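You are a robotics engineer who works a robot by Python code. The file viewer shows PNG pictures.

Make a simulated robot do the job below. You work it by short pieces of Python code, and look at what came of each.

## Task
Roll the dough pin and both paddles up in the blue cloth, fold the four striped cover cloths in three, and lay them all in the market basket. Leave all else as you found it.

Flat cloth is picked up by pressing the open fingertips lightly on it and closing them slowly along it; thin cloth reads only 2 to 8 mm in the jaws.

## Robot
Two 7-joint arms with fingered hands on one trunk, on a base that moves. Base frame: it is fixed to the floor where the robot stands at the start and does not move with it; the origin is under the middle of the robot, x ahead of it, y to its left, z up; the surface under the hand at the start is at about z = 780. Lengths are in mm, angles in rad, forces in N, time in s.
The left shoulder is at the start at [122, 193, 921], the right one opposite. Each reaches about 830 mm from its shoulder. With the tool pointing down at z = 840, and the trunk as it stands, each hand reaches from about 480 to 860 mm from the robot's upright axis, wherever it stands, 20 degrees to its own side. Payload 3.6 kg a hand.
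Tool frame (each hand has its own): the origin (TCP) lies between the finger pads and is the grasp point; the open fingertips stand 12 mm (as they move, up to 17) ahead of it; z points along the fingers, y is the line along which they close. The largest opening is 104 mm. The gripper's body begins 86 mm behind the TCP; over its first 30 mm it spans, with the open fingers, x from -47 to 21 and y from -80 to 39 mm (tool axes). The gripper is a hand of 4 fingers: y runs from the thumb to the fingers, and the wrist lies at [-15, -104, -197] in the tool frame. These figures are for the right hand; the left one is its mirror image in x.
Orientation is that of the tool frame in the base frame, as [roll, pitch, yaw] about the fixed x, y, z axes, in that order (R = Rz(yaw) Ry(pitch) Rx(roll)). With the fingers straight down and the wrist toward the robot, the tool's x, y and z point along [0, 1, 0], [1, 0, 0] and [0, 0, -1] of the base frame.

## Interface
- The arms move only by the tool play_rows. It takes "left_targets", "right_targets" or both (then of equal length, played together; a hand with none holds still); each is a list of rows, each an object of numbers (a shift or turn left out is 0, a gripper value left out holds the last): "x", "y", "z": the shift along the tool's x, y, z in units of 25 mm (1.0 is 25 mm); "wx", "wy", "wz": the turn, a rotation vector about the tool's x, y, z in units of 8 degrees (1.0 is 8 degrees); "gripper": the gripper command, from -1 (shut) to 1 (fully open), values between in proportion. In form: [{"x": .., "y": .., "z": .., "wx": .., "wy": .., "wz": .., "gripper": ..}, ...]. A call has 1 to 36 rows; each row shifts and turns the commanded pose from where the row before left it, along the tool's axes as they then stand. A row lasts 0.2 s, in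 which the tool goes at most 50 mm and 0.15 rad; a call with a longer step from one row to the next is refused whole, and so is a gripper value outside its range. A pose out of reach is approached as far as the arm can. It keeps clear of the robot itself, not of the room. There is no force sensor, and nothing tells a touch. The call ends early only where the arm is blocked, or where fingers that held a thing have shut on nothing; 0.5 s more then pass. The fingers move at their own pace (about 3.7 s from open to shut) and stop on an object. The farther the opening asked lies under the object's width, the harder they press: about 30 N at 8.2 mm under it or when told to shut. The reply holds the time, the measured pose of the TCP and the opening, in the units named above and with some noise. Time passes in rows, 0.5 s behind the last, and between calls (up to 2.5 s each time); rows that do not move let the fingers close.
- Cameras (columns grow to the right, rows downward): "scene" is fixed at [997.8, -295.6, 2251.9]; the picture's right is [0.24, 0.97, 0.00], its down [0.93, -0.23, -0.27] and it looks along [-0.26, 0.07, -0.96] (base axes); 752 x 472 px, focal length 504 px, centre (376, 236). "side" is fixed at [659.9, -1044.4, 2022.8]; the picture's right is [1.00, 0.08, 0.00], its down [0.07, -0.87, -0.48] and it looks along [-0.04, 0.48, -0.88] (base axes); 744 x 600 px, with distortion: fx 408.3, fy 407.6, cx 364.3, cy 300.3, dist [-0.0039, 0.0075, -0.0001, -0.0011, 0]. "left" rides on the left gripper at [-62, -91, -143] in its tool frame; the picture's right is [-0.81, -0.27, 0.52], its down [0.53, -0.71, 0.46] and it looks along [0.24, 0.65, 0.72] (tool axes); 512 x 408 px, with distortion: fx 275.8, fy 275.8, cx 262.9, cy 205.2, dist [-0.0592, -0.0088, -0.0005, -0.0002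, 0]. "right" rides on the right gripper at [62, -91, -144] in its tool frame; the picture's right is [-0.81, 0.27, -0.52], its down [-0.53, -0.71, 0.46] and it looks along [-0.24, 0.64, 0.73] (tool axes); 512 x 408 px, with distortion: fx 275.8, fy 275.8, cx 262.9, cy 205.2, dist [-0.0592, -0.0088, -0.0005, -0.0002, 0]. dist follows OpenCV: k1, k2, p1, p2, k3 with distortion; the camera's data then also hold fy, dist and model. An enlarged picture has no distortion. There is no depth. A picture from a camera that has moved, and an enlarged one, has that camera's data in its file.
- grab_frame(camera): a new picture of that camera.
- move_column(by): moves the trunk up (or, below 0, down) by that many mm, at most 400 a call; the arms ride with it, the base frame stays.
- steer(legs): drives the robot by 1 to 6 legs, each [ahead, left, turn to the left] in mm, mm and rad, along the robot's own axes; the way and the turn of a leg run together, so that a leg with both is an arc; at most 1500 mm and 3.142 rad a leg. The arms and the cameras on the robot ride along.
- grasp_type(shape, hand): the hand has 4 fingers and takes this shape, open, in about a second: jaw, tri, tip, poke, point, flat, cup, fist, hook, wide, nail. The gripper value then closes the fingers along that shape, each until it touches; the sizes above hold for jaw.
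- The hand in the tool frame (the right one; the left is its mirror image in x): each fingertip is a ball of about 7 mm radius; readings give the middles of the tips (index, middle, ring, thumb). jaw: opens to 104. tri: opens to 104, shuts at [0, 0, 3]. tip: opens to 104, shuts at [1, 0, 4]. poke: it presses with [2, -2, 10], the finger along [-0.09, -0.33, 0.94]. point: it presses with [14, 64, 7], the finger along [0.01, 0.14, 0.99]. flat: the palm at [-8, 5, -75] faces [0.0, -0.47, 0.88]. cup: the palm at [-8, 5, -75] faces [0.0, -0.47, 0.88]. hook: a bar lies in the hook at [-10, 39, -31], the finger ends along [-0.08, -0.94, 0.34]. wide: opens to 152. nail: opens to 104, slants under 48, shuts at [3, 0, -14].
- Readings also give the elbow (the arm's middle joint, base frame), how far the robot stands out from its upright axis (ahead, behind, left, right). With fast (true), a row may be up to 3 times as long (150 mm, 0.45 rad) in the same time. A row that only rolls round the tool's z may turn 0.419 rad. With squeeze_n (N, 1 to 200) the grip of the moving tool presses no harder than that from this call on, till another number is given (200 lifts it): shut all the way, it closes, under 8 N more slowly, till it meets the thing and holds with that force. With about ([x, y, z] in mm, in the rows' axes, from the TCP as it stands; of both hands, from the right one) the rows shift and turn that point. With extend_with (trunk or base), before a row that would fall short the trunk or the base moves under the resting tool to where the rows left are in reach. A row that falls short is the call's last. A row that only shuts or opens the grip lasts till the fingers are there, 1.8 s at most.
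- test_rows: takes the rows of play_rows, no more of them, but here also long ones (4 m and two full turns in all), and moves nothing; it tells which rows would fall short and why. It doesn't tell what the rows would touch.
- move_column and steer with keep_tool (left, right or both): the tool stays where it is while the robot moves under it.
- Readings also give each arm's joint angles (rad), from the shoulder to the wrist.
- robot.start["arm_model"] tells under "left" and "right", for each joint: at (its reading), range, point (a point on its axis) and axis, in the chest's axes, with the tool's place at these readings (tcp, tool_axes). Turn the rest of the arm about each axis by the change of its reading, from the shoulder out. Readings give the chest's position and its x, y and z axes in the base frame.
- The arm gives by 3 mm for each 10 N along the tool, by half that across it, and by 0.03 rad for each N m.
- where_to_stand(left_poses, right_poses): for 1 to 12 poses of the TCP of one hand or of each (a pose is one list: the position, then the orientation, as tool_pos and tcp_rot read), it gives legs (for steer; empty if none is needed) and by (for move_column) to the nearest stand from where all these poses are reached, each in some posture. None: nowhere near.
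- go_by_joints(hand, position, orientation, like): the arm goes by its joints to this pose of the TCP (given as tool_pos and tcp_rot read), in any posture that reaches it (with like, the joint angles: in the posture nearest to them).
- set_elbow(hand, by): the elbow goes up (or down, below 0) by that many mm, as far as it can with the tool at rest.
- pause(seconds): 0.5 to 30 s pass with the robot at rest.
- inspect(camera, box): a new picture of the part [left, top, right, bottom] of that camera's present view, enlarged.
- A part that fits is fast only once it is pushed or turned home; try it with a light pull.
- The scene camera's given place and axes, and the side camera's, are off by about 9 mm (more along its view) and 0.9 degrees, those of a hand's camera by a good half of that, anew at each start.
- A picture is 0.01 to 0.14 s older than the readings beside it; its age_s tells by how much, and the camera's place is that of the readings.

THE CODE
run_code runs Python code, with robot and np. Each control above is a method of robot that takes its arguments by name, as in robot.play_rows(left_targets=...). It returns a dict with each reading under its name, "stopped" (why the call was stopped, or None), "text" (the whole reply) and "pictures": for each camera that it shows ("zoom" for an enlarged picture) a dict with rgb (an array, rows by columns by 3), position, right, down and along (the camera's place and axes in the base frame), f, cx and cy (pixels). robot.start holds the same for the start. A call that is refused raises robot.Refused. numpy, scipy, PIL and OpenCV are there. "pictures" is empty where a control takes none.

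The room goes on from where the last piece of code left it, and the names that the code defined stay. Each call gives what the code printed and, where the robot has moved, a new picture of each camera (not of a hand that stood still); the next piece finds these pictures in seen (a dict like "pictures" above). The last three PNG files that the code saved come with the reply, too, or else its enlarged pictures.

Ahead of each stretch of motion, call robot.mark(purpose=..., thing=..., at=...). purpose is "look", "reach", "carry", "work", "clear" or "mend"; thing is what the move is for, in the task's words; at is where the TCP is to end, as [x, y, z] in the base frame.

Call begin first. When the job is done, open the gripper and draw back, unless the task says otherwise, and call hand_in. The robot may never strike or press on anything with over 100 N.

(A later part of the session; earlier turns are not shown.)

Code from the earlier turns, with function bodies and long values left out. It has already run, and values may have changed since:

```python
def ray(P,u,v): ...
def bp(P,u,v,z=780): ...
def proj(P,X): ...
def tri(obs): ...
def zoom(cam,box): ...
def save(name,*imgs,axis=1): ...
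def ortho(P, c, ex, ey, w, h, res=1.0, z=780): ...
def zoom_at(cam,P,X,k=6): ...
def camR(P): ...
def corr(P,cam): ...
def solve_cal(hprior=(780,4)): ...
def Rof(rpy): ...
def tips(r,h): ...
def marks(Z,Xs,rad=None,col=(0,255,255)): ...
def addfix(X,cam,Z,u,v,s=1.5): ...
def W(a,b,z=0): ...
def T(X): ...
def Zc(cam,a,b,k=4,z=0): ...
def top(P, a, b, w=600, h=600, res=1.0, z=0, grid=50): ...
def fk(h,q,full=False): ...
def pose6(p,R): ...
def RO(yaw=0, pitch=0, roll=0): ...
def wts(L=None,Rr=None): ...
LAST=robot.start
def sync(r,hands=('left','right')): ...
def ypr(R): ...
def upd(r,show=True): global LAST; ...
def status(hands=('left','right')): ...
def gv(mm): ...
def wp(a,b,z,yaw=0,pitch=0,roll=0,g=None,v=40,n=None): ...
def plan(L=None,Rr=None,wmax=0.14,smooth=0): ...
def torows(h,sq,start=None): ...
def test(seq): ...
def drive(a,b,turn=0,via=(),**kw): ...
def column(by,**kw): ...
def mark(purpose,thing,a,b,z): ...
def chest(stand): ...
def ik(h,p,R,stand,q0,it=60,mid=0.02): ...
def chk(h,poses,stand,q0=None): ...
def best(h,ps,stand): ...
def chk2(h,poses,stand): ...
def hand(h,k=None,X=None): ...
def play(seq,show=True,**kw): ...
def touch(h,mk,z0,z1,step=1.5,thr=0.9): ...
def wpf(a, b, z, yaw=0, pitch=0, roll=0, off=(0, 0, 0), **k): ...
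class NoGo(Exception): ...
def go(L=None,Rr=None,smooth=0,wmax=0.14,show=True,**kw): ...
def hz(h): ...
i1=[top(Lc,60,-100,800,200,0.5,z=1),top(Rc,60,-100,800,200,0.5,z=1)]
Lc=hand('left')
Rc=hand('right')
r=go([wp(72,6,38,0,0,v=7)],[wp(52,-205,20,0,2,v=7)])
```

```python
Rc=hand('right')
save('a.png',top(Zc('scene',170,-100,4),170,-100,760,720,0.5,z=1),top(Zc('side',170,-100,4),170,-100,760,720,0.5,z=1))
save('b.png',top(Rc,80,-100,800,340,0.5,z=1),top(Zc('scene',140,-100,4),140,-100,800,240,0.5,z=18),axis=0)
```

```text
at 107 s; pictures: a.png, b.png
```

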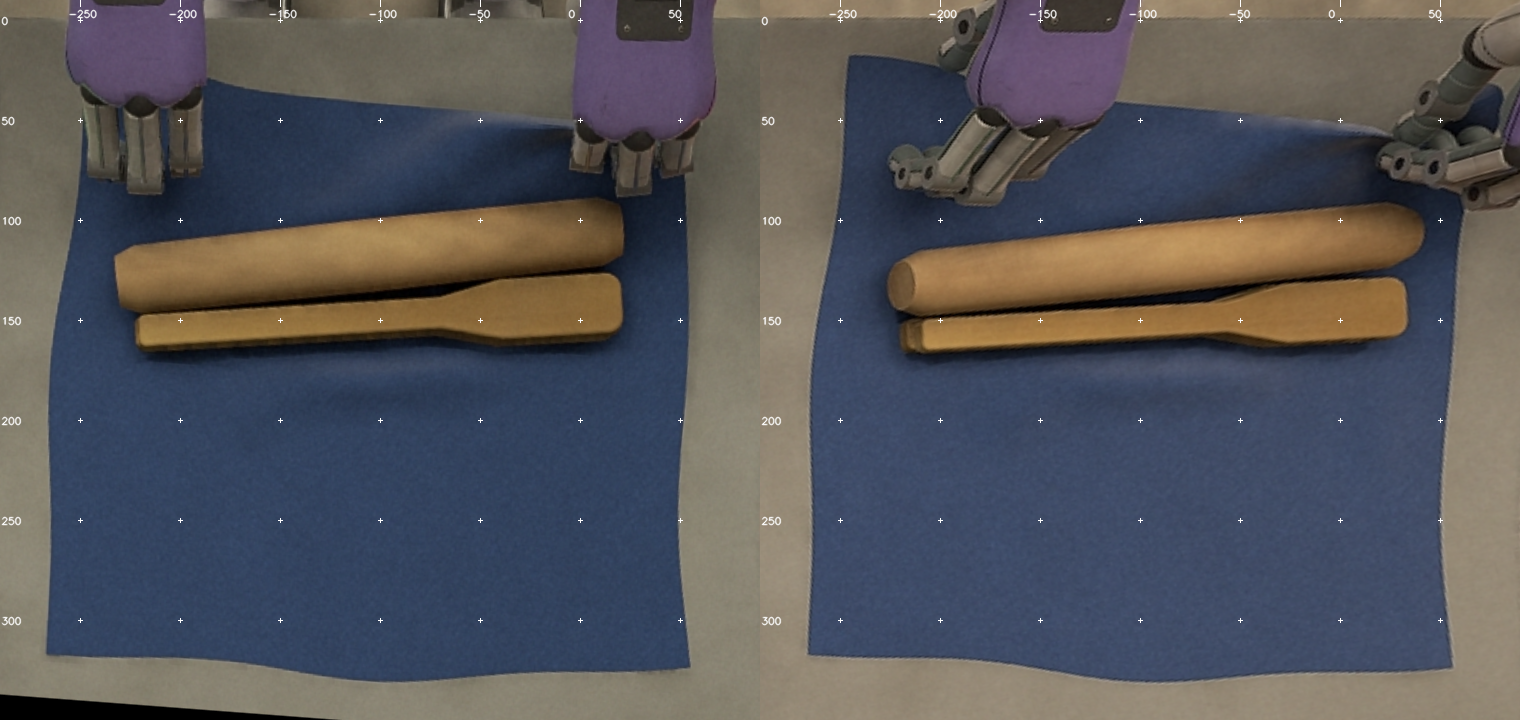

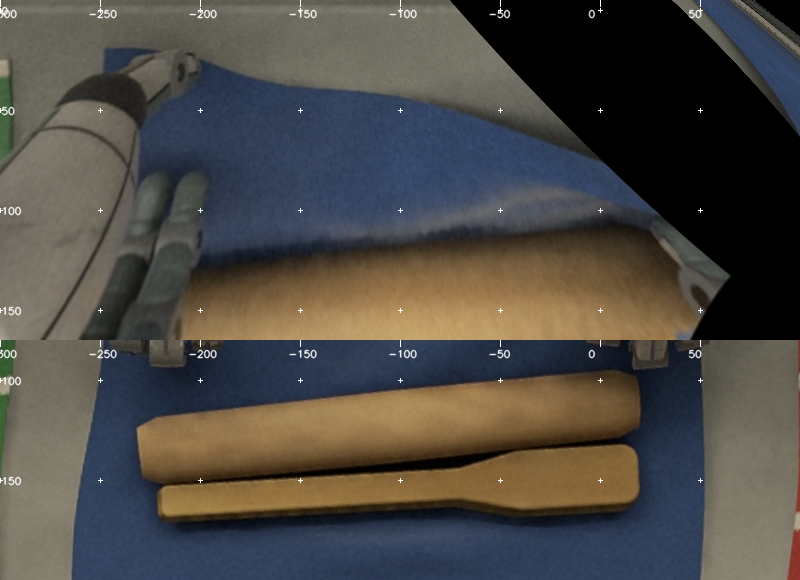

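```python
mark('reach','blue cloth',56,-205,9)
r=go(None,[wp(41,-203,16,0,3,v=8),wp(41,-203,8.5,0,3,v=3)])
Rc=hand('right'); i1=hz('right')
r=go(None,[wp(53,-203,8.5,0,3,g=(36,12),n=6),wp(57,-203,9,0,3,g=0,n=4)])
print(r['right_fingertips'])
save('a.png',i1,hz('right'),Zc('side',70,-100,6,20))
```

```text
t 107.8 axis [-307.   -98.2] turn 0.3 chest [-266.4 -100.3  430.9] bow 25.0 [-435.0, 101.0]
  right [  40.6 -202.5   12.3] ypr [-0.   2.6  0.4] err [-0.4  0.5  3.8] open 37.7 tipz [ 9.5  9.7 13.4  8.3] elbow [ -37. -490.  299.] q [1.53, 0.77, -2.02, 2.34, 0.07, -1.49, 1.89]
t 110.4 axis [-307.   -98.2] turn 0.3 chest [-266.3 -100.1  430.9] bow 25.0 [-435.0, 101.0]
  right [  56.9 -201.9   10.6] ypr [0.  2.9 0.3] err [-0.1  1.1  1.6] open 3.8 tipz [ 7.9  7.   9.5 13.6] elbow [ -32. -488.  304.] q [1.56, 0.76, -2.02, 2.3, 0.1, -1.45, 1.89]
[[6.2, 5.6, 3.0], [-12.0, 9.9, 4.0], [-26.9, 3.7, 1.2], [-3.2, 5.3, -2.8]]
at 110 s; pictures: scene, right, side, a.png
```

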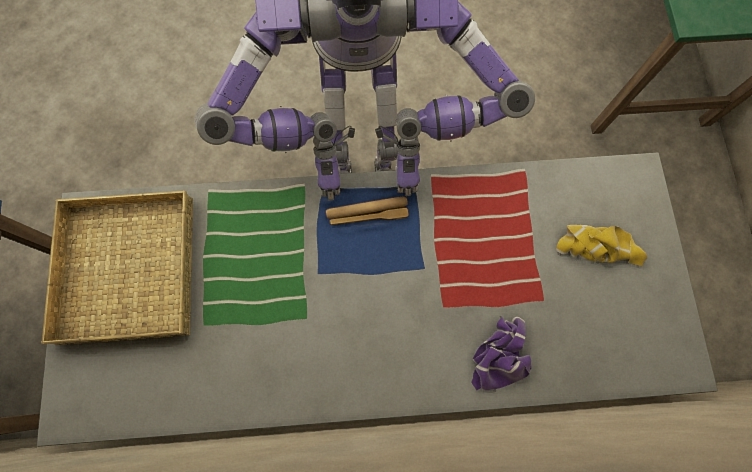

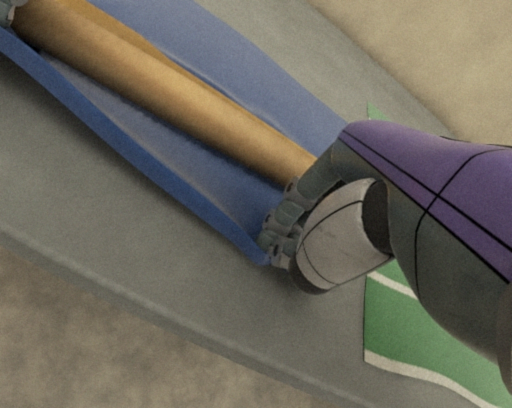

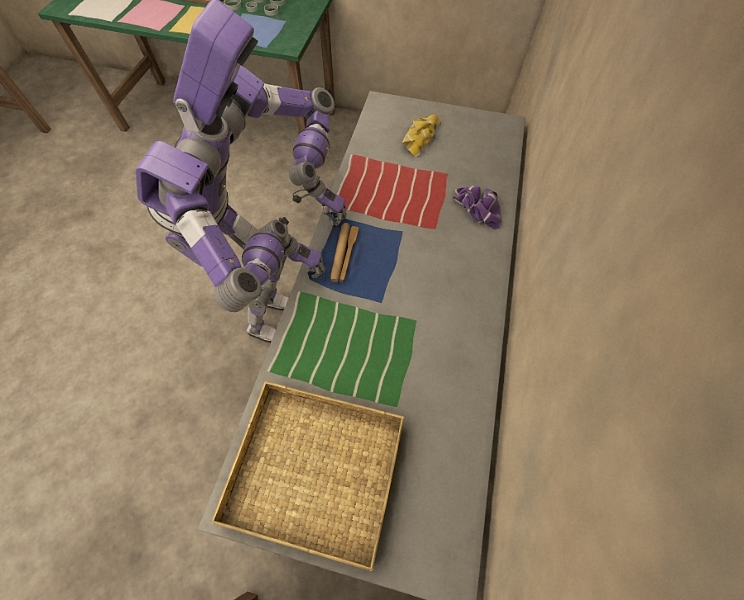

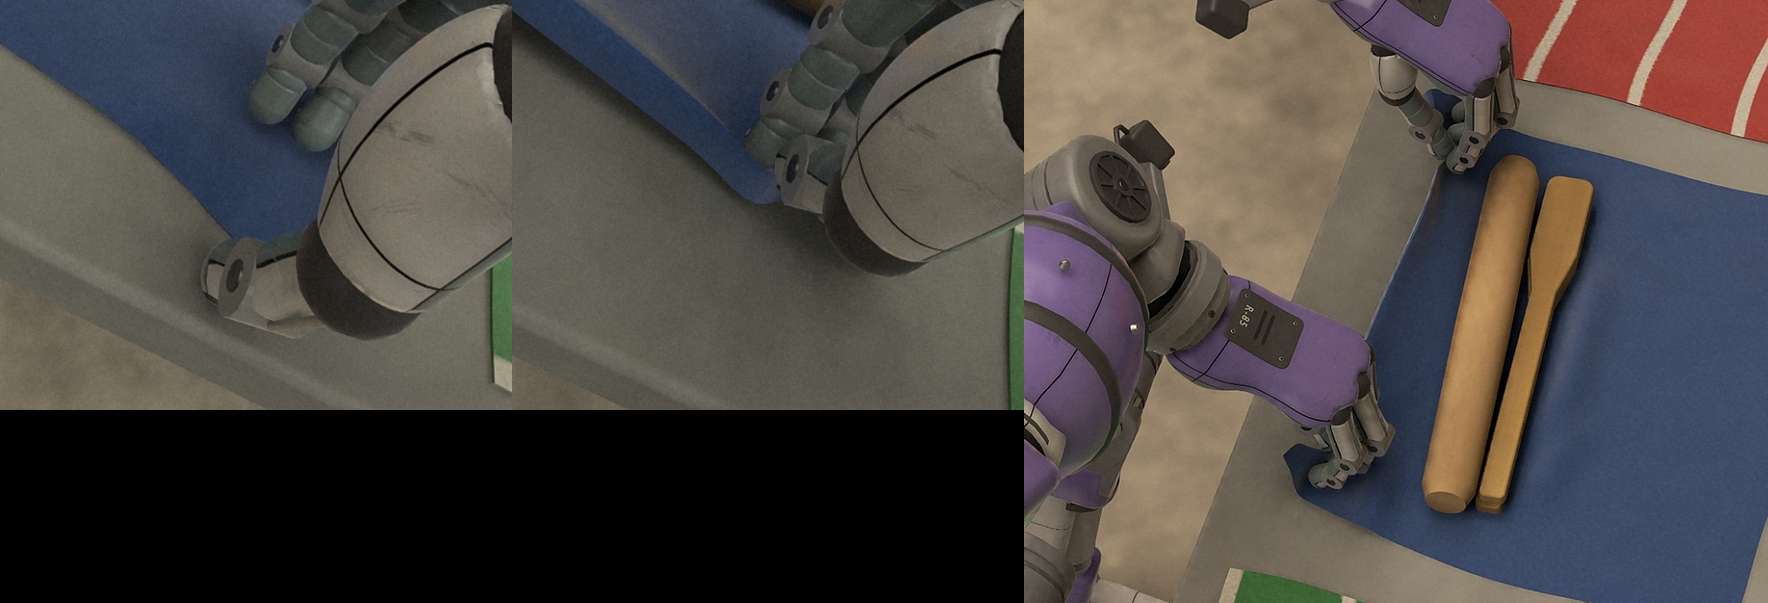

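```python
mark('work','blue cloth',135,-100,48)
oL=(0,3,10); oR=(0,5,9)
Lw=[wpf(78,6,30,0,-3,off=oL,v=9),wpf(85,6,37,0,-12,off=oL,v=9),wpf(96,6,42,0,-22,off=oL,v=9),wpf(106,6,42,0,-30,off=oL,v=9),wpf(114,6,39,0,-35,off=oL,v=9)]
Rw=[wpf(74,-203,29,0,-3,off=oR,v=12),wpf(94,-203,49,0,-12,off=oR,v=12),wpf(116,-203,55,0,-22,off=oR,v=12),wpf(135,-203,51,0,-30,off=oR,v=12),wpf(148,-203,40,0,-35,off=oR,v=12)]
r=go(Lw,Rw,smooth=1)
save('a.png',hz('right'),hz('left'),Zc('side',120,-100,6,20))
save('b.png',top(Zc('scene',170,-100,4),170,-100,760,720,0.5,z=1))
```

```text
t 113.6 axis [-306.9  -98.3] turn 0.3 chest [-266.2 -100.4  431.7] bow 24.9 [-435.0, 101.0]
  left [117.8   5.   50.3] ypr [ -0.2 -35.2  -0.5] err [ 0.6 -1.   1.4] open 0.0 tipz [41.9 46.9 49.4 50.2] elbow [ -8. 262. 317.] q [1.58, 0.67, -1.49, 1.76, 1.18, -1.43, 1.1]
  right [ 149.  -201.8   50.8] ypr [  0.1 -34.9   0.3] err [-0.1  1.2  0.6] open 1.4 tipz [47.6 39.2 48.  49.8] elbow [  21. -444.  366.] q [1.82, 0.59, -1.79, 1.62, 1.36, -1.24, 1.09]
at 114 s; pictures: scene, right, left, side, a.png, b.png
```

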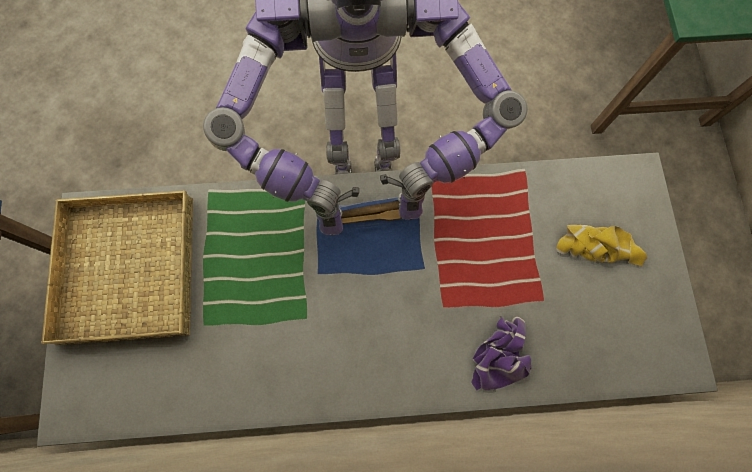

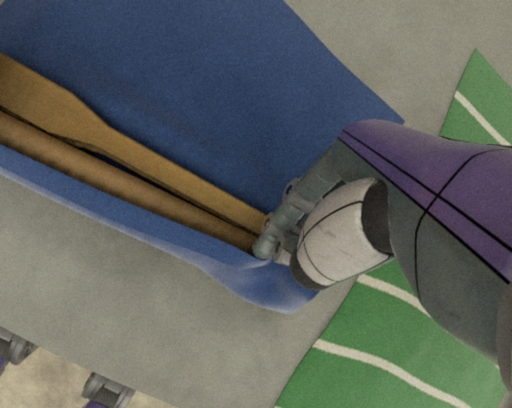

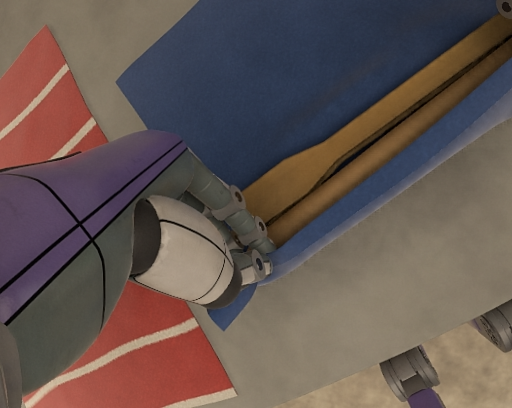

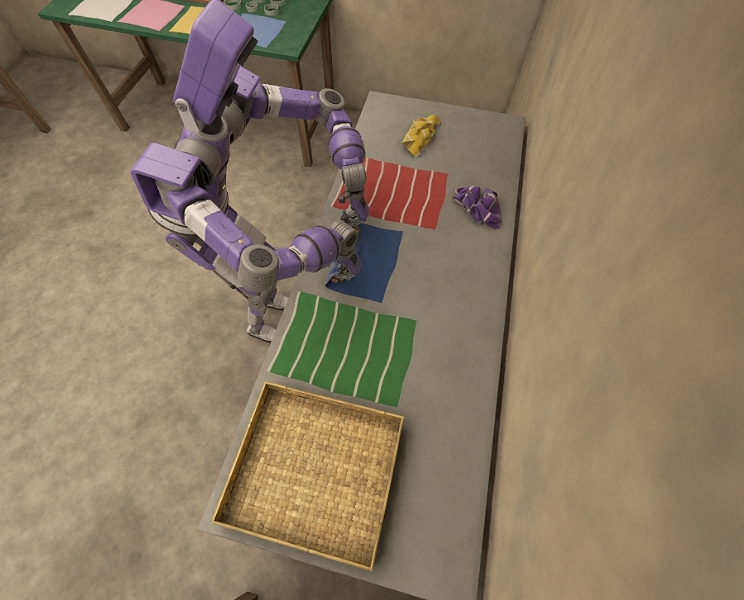

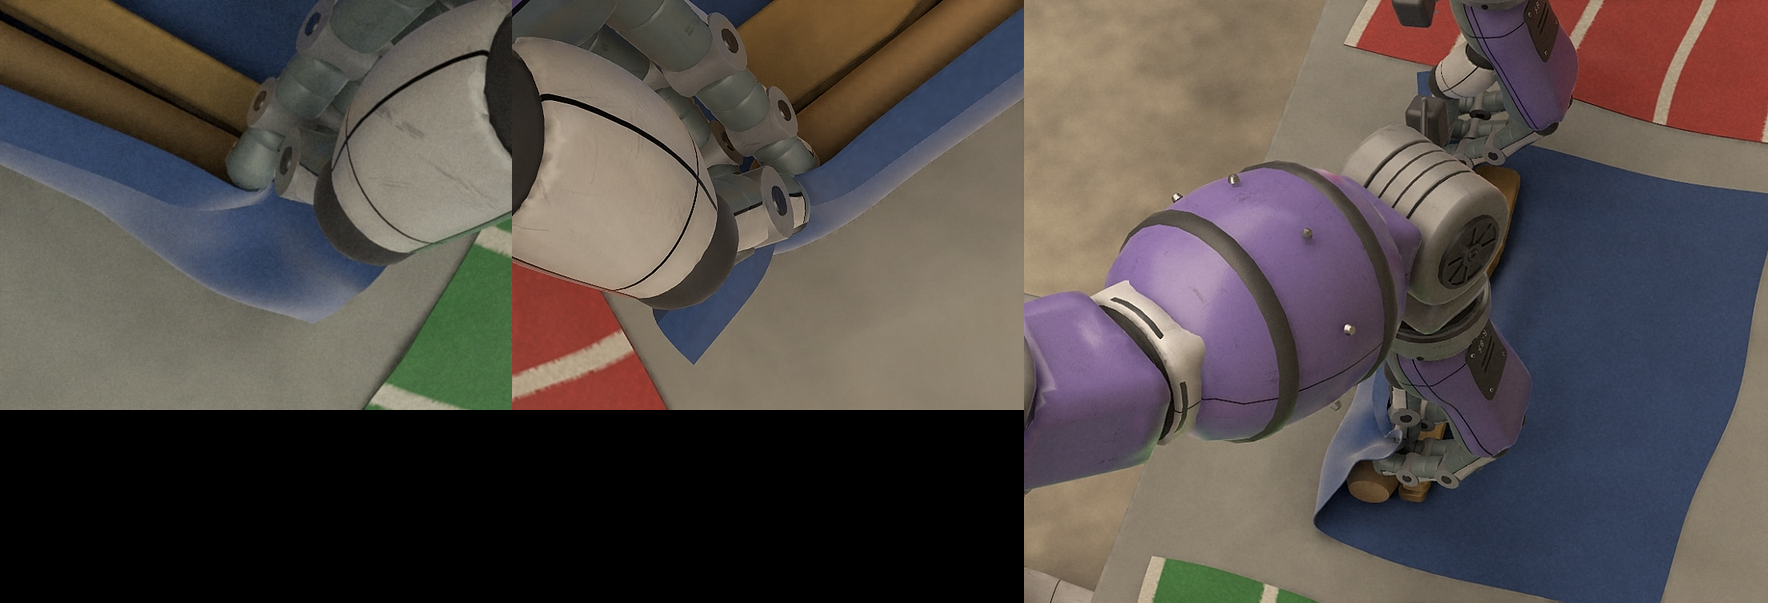

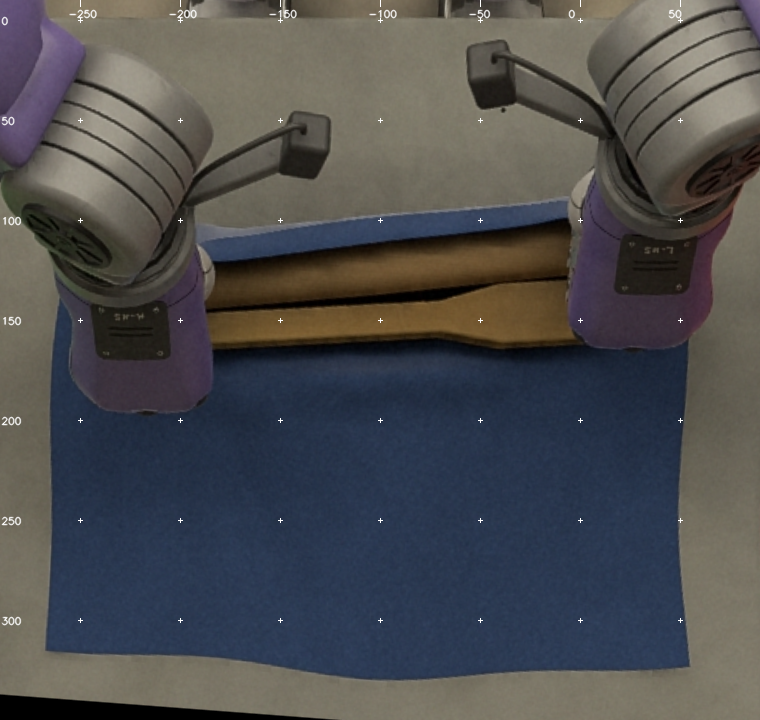

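```python
r=go([wpf(134,6,39,0,-40,off=oL,v=6)],[wpf(166,-203,37,0,-40,off=oR,v=6)])
save('a.png',hz('right'),hz('left'),Zc('side',120,-100,6,20))
save('b.png',top(Zc('scene',170,-100,4),170,-100,760,720,0.5,z=30))
```

```text
t 114.8 axis [-307.   -98.2] turn 0.3 chest [-266.  -100.3  431.6] bow 24.9 [-435.0, 101.0]
  left [137.9   4.9  48.5] ypr [ -0.2 -39.9  -0.4] err [-0.2 -1.1 -0.1] open 0.0 tipz [39.7 45.1 47.6 48.5] elbow [  4. 243. 315.] q [1.59, 0.59, -1.48, 1.57, 1.27, -1.46, 0.98]
  right [ 168.8 -201.2   47.7] ypr [ -0.1 -39.9   0.2] err [0.9 1.8 0.6] open 1.4 tipz [44.4 35.5 44.8 46. ] elbow [  31. -421.  359.] q [1.8, 0.51, -1.76, 1.41, 1.48, -1.28, 0.93]
at 115 s; pictures: scene, right, left, side, a.png, b.png
```

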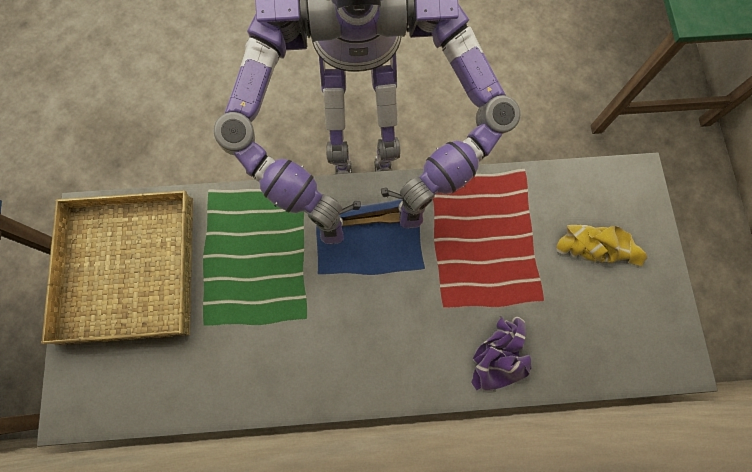

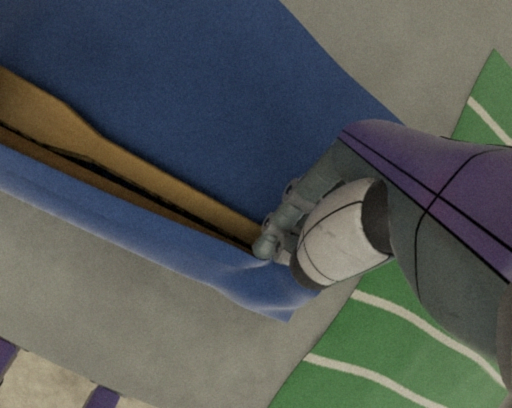

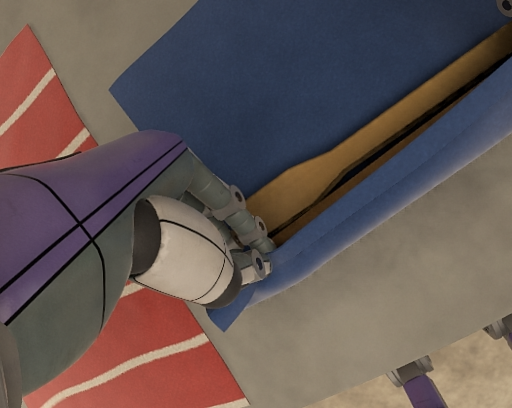

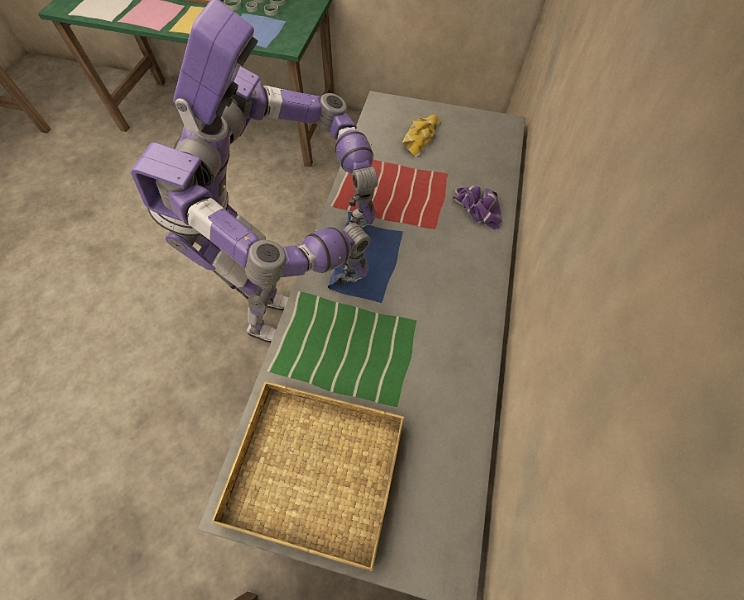

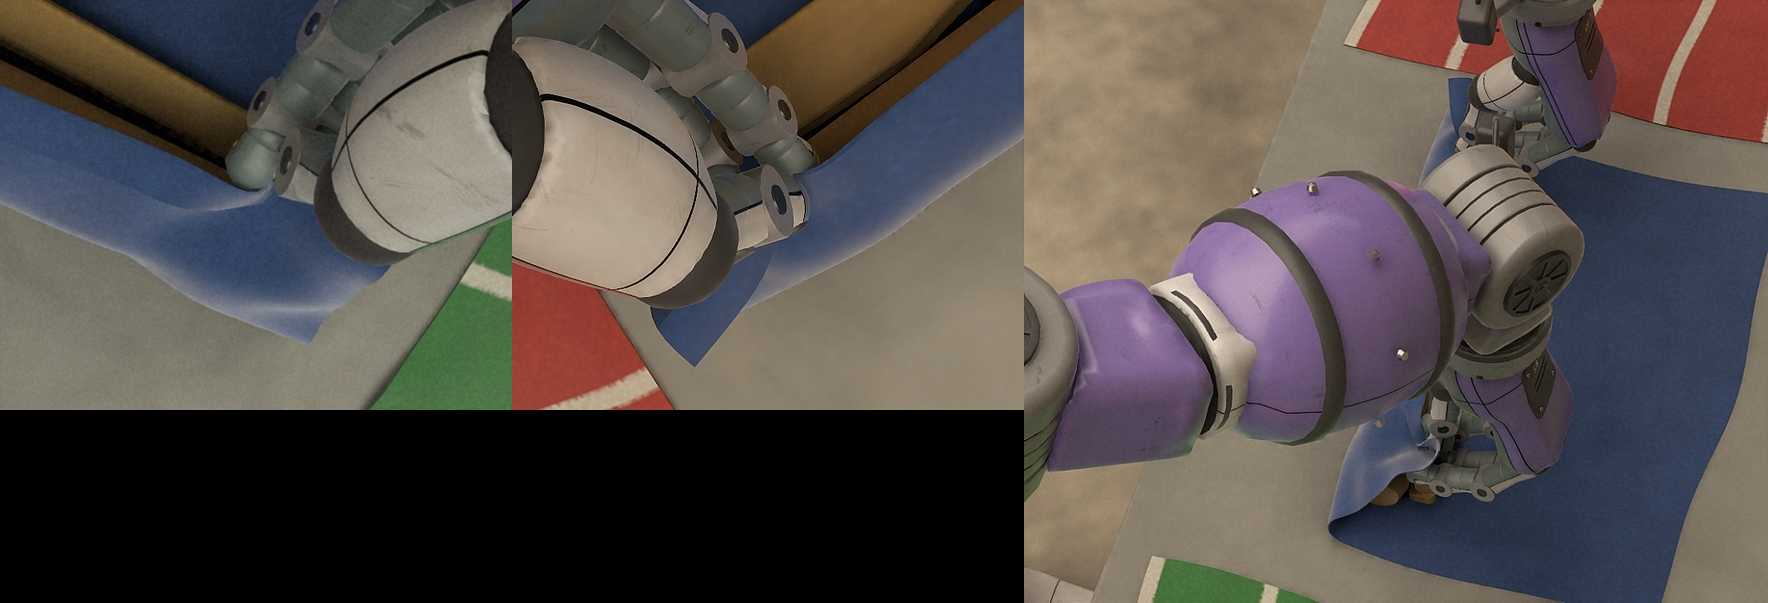

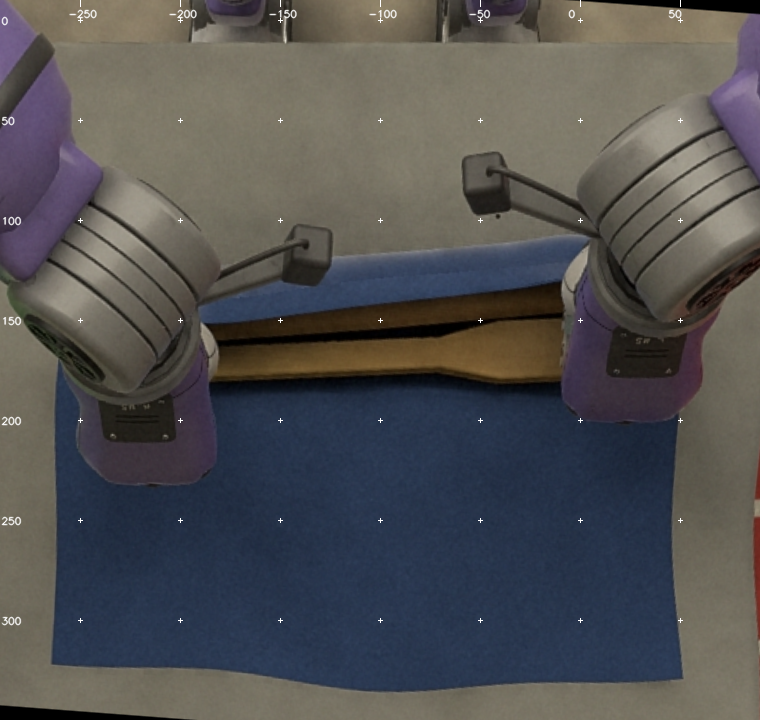

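```python
mark('clear','blue cloth',230,-100,70)
r=go([wp(143,6,46,0,-36,g=20,n=4),wp(175,6,45,0,-22,v=8),wp(215,6,65,0,-12,v=20)],[wp(173,-203,45,0,-36,g=20,n=4),wp(200,-203,44,0,-22,v=8),wp(235,-203,65,0,-12,v=20)],smooth=1)
save('a.png',Zc('side',150,-100,6,20),top(Zc('scene',170,-100,4),170,-100,760,600,0.5,z=30))
```

```text
t 118.0 axis [-307.   -98.2] turn 0.3 chest [-265.9 -100.3  431. ] bow 25.0 [-435.0, 101.0]
  left [214.7   5.9  64.1] ypr [  0.  -12.2  -0.1] err [-0.3 -0.1 -0.9] open 21.2 tipz [57.1 56.6 60.3 64.2] elbow [ -3. 260. 322.] q [1.61, 0.66, -1.5, 1.73, 0.83, -1.26, 1.17]
  right [ 235.2 -202.6   65.4] ypr [ -0.  -11.9  -0.1] err [0.2 0.4 0.4] open 20.0 tipz [58.6 58.4 62.3 66.3] elbow [  21. -446.  373.] q [1.85, 0.6, -1.81, 1.65, 0.97, -1.09, 1.26]
at 118 s; pictures: scene, right, left, side, a.png
```

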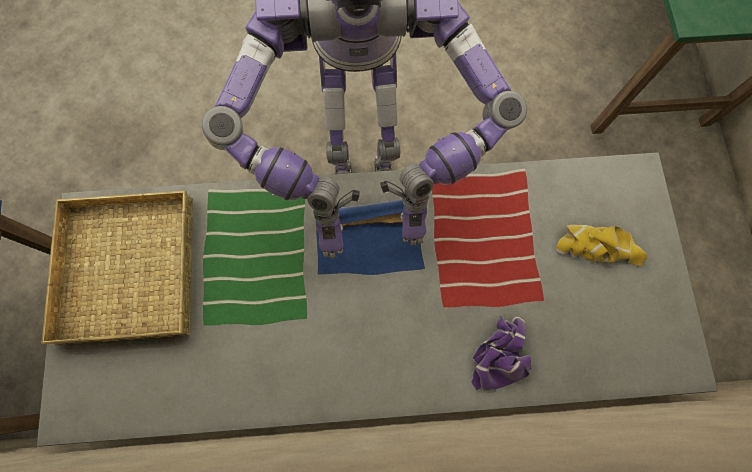

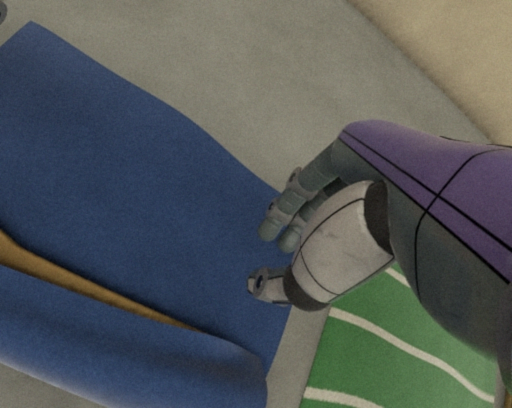

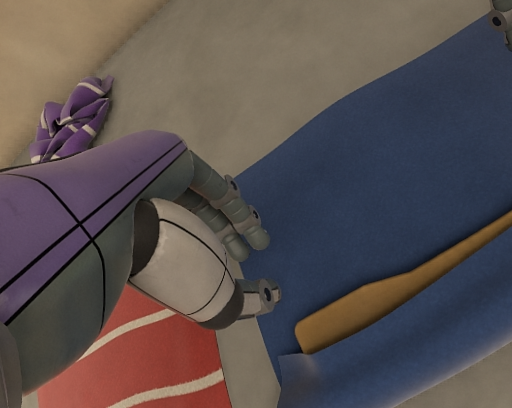

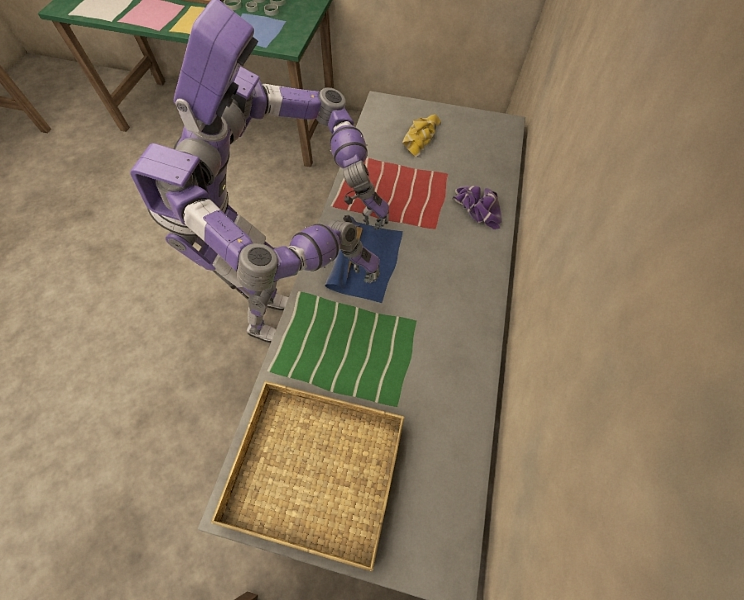

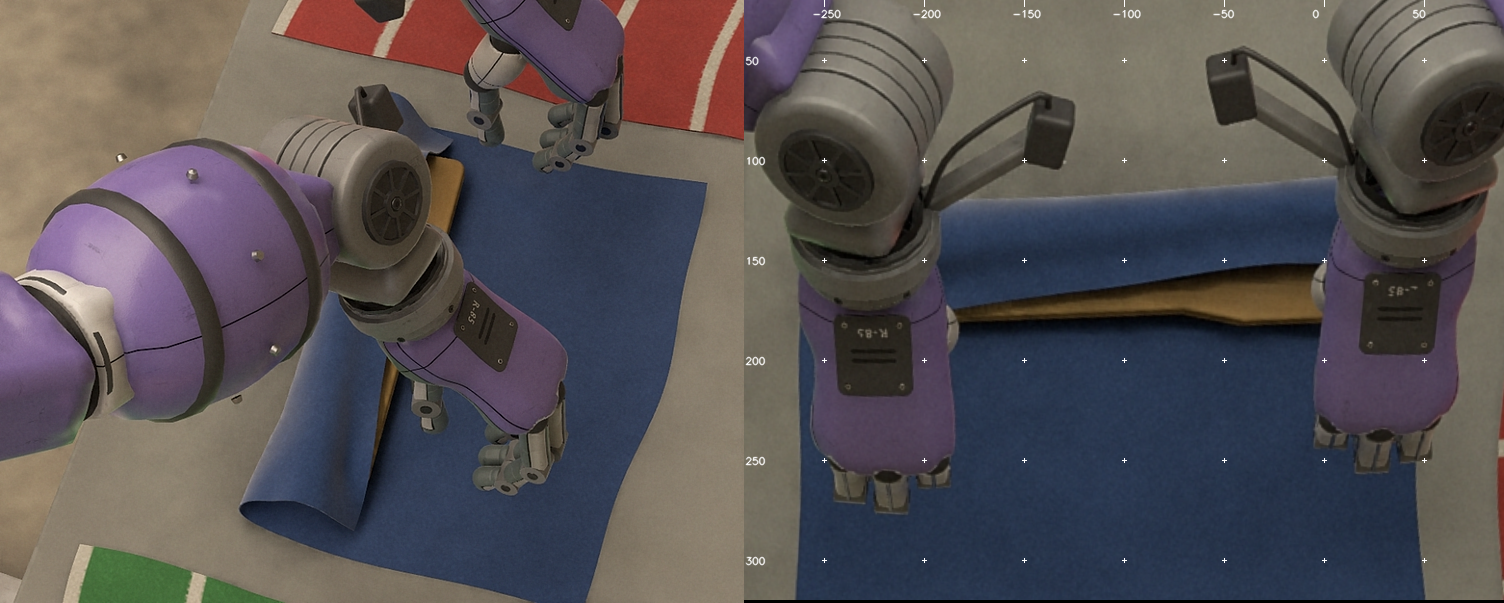

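```python
mark('reach','blue cloth',300,-100,10)
r=go([wp(298,0,32,0,1,g=34,v=30)],[wp(292,-208,32,0,1,g=34,v=30)])
Lc=hand('left'); Rc=hand('right')
save('a.png',top(Lc,300,-100,800,240,0.5,z=1),top(Rc,300,-100,800,240,0.5,z=1),top(Zc('scene',300,-100,4),300,-100,800,240,0.5,z=1),axis=0)
```

```text
t 119.0 axis [-306.9  -98.2] turn 0.3 chest [-265.7 -100.3  431. ] bow 25.0 [-435.0, 101.0]
  left [297.8   0.   30.6] ypr [0.1 0.7 0. ] err [-0.2  0.  -1.4] open 34.2 tipz [27.5 26.9 30.9 26.9] elbow [  8. 227. 301.] q [1.56, 0.53, -1.53, 1.46, 0.58, -1.02, 1.2]
  right [ 292.2 -207.8   31.3] ypr [0.2 1.  0. ] err [ 0.2  0.2 -0.7] open 31.3 tipz [27.1 27.9 31.6 27.3] elbow [  23. -432.  346.] q [1.76, 0.55, -1.84, 1.5, 0.65, -0.92, 1.4]
at 119 s; pictures: scene, right, left, side, a.png
```

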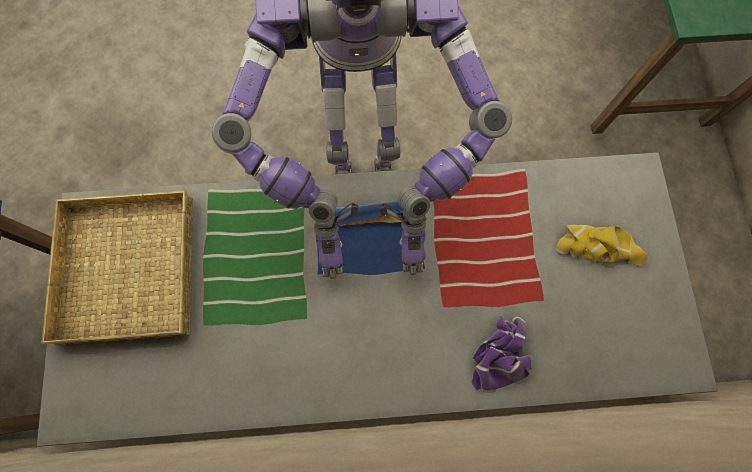

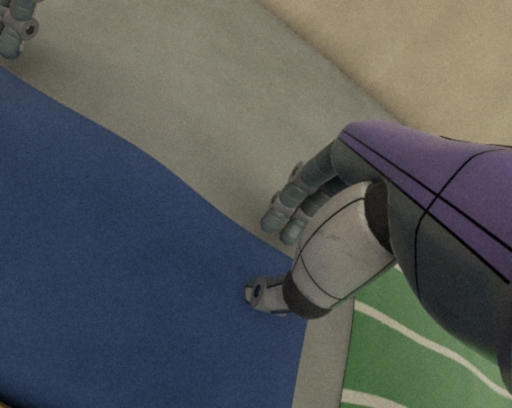

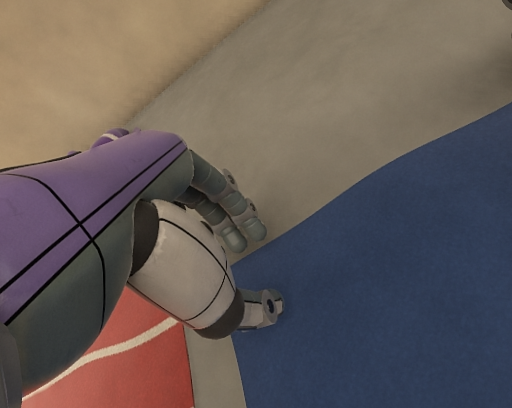

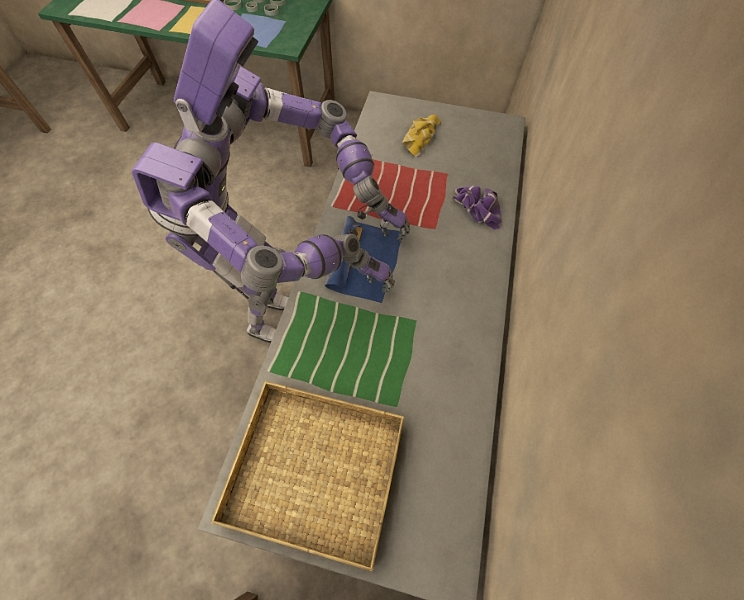

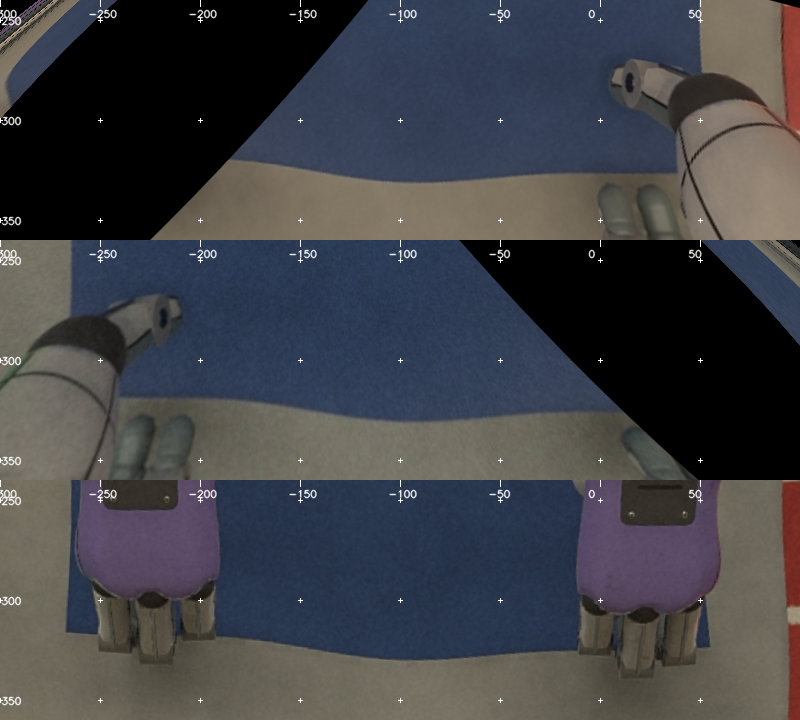

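```python
r=go([wp(309,0,16,0,0.7,v=8),wp(309,0,8.5,0,0.7,v=3)],[wp(303,-208,16,0,0.7,v=8),wp(303,-208,8.5,0,0.7,v=3)])
r=go([wp(298,0,8.5,0,0.7,g=(34,12),n=6),wp(294,0,9,0,0.7,g=0,n=4)],[wp(293,-208,8.5,0,0.7,g=(32,12),n=6),wp(289,-208,9,0,0.7,g=0,n=4)])
print(r['left_fingertips'],r['right_fingertips'])
save('a.png',hz('right'),hz('left'),Zc('side',250,-100,6,20))
```

```text
t 120.5 axis [-307.   -98.2] turn 0.3 chest [-266.9 -100.5  431.2] bow 24.9 [-435.0, 101.0]
  left [308.7  -0.6  10.8] ypr [ 0.1  0.8 -0.1] err [-0.3 -0.6  2.3] open 34.5 tipz [ 7.7  7.1 11.1  7.1] elbow [ 10. 213. 292.] q [1.53, 0.49, -1.53, 1.35, 0.57, -0.96, 1.18]
  right [ 303.5 -208.    11.6] ypr [0.1 0.5 0.1] err [ 0.5 -0.   3.1] open 31.9 tipz [ 7.2  8.  11.7  7.8] elbow [  26. -419.  334.] q [1.72, 0.5, -1.83, 1.38, 0.66, -0.86, 1.36]
t 123.0 axis [-307.   -98.2] turn 0.3 chest [-266.9 -100.5  431.1] bow 24.9 [-435.0, 101.0]
  left [294.3  -2.2  11. ] ypr [-0.   1.1 -0.2] err [ 0.3 -2.2  2. ] open 0.0 tipz [ 6.4  7.4 10.4  6.9] elbow [  4. 222. 289.] q [1.52, 0.52, -1.52, 1.42, 0.53, -0.99, 1.22]
  right [ 289.1 -207.3   10.5] ypr [0.1 0.7 0.2] err [0.1 0.7 1.5] open 6.4 tipz [ 6.9  7.  10.  14.7] elbow [  21. -427.  332.] q [1.71, 0.53, -1.83, 1.46, 0.62, -0.89, 1.4]
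[[-4.4, 5.5, 4.7], [10.5, -0.6, 3.6], [28.0, -0.2, 0.5], [1.3, -1.2, 4.1]] [[5.2, 11.7, 3.8], [-11.0, 11.5, 3.6], [-27.4, 6.0, 0.5], [-2.6, 4.2, -4.2]]
at 123 s; pictures: scene, right, left, side, a.png
```

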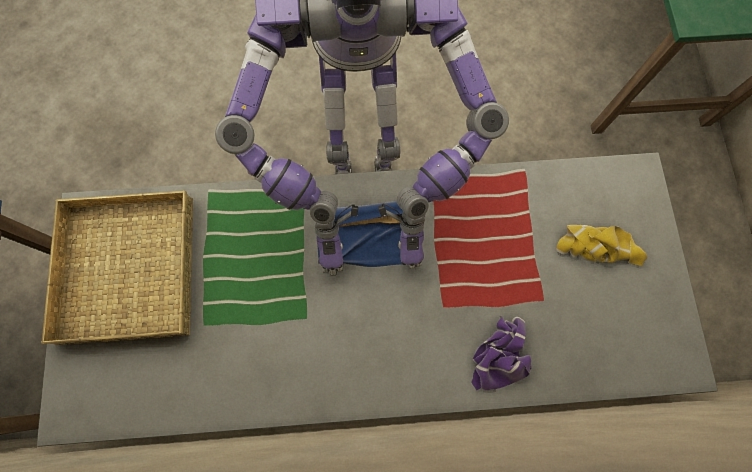

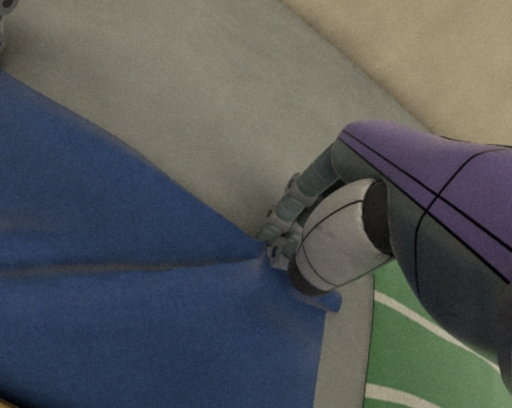

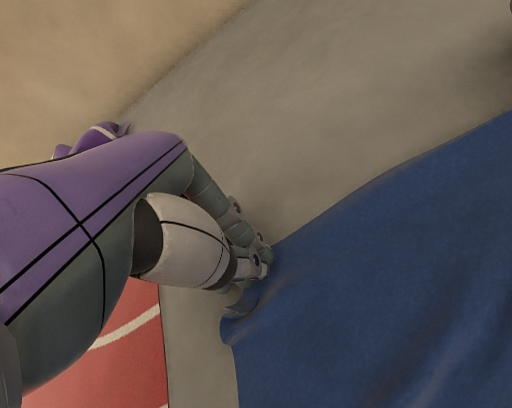

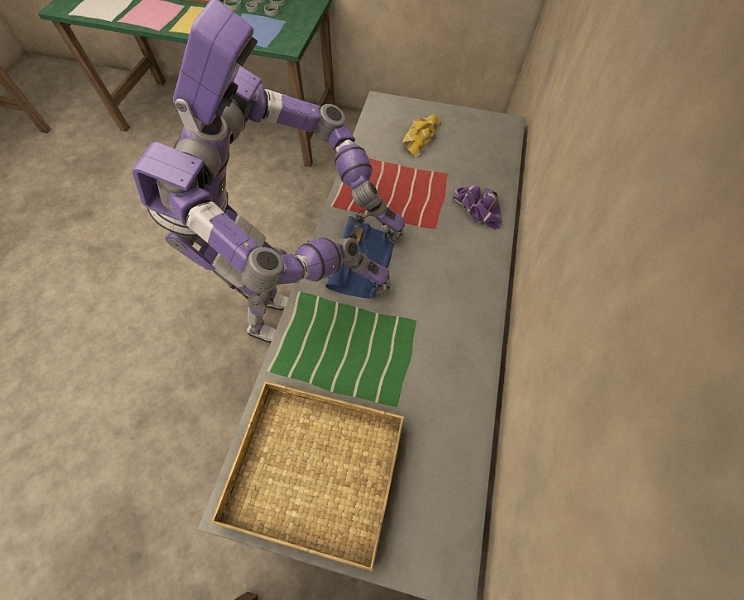

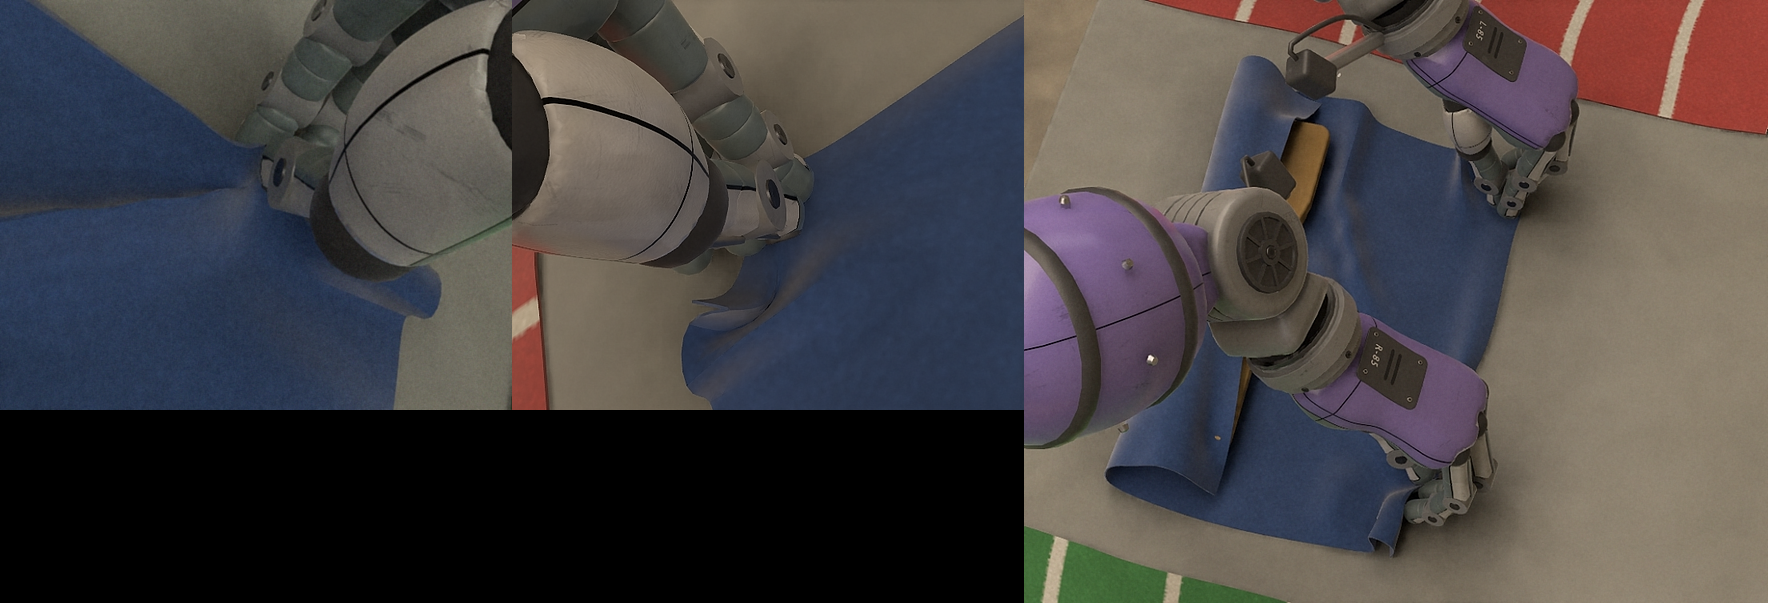

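```python
mark('work','blue cloth',280,-100,35)
r=go([wp(292,0,30,0,0.7,v=7)],[wp(284,-208,32,0,0.7,v=7)])
print(r['left_fingertips'],r['right_fingertips'])
Lc=hand('left'); Rc=hand('right')
save('a.png',hz('right'),hz('left'),Zc('side',250,-100,6,20))
save('b.png',top(Lc,260,-100,800,340,0.5,z=1),top(Zc('scene',260,-100,4),260,-100,800,340,0.5,z=1),axis=0)
```

```text
t 124.4 axis [-307.   -98.2] turn 0.3 chest [-265.8 -100.4  430.6] bow 25.0 [-435.0, 101.0]
  left [292.3   0.4  29. ] ypr [ 0.2  0.9 -0. ] err [ 0.3  0.4 -1. ] open 0.0 tipz [25.3 26.2 28.5 25.8] elbow [  5. 230. 297.] q [1.54, 0.55, -1.52, 1.48, 0.56, -1.04, 1.21]
  right [ 283.8 -208.5   31.4] ypr [0.1 0.5 0.1] err [-0.2 -0.5 -0.6] open 0.9 tipz [26.9 26.1 31.2 33.9] elbow [  21. -437.  347.] q [1.76, 0.57, -1.84, 1.54, 0.65, -0.93, 1.41]
[[-7.1, 2.1, 3.7], [11.7, -1.8, 2.8], [28.0, -0.2, 0.5], [0.8, 1.4, 3.2]] [[6.5, 7.9, 4.6], [-14.0, 9.8, 5.4], [-27.0, 3.7, 0.2], [-1.9, 4.1, -2.5]]
at 126 s; pictures: scene, right, left, side, a.png, b.png
```

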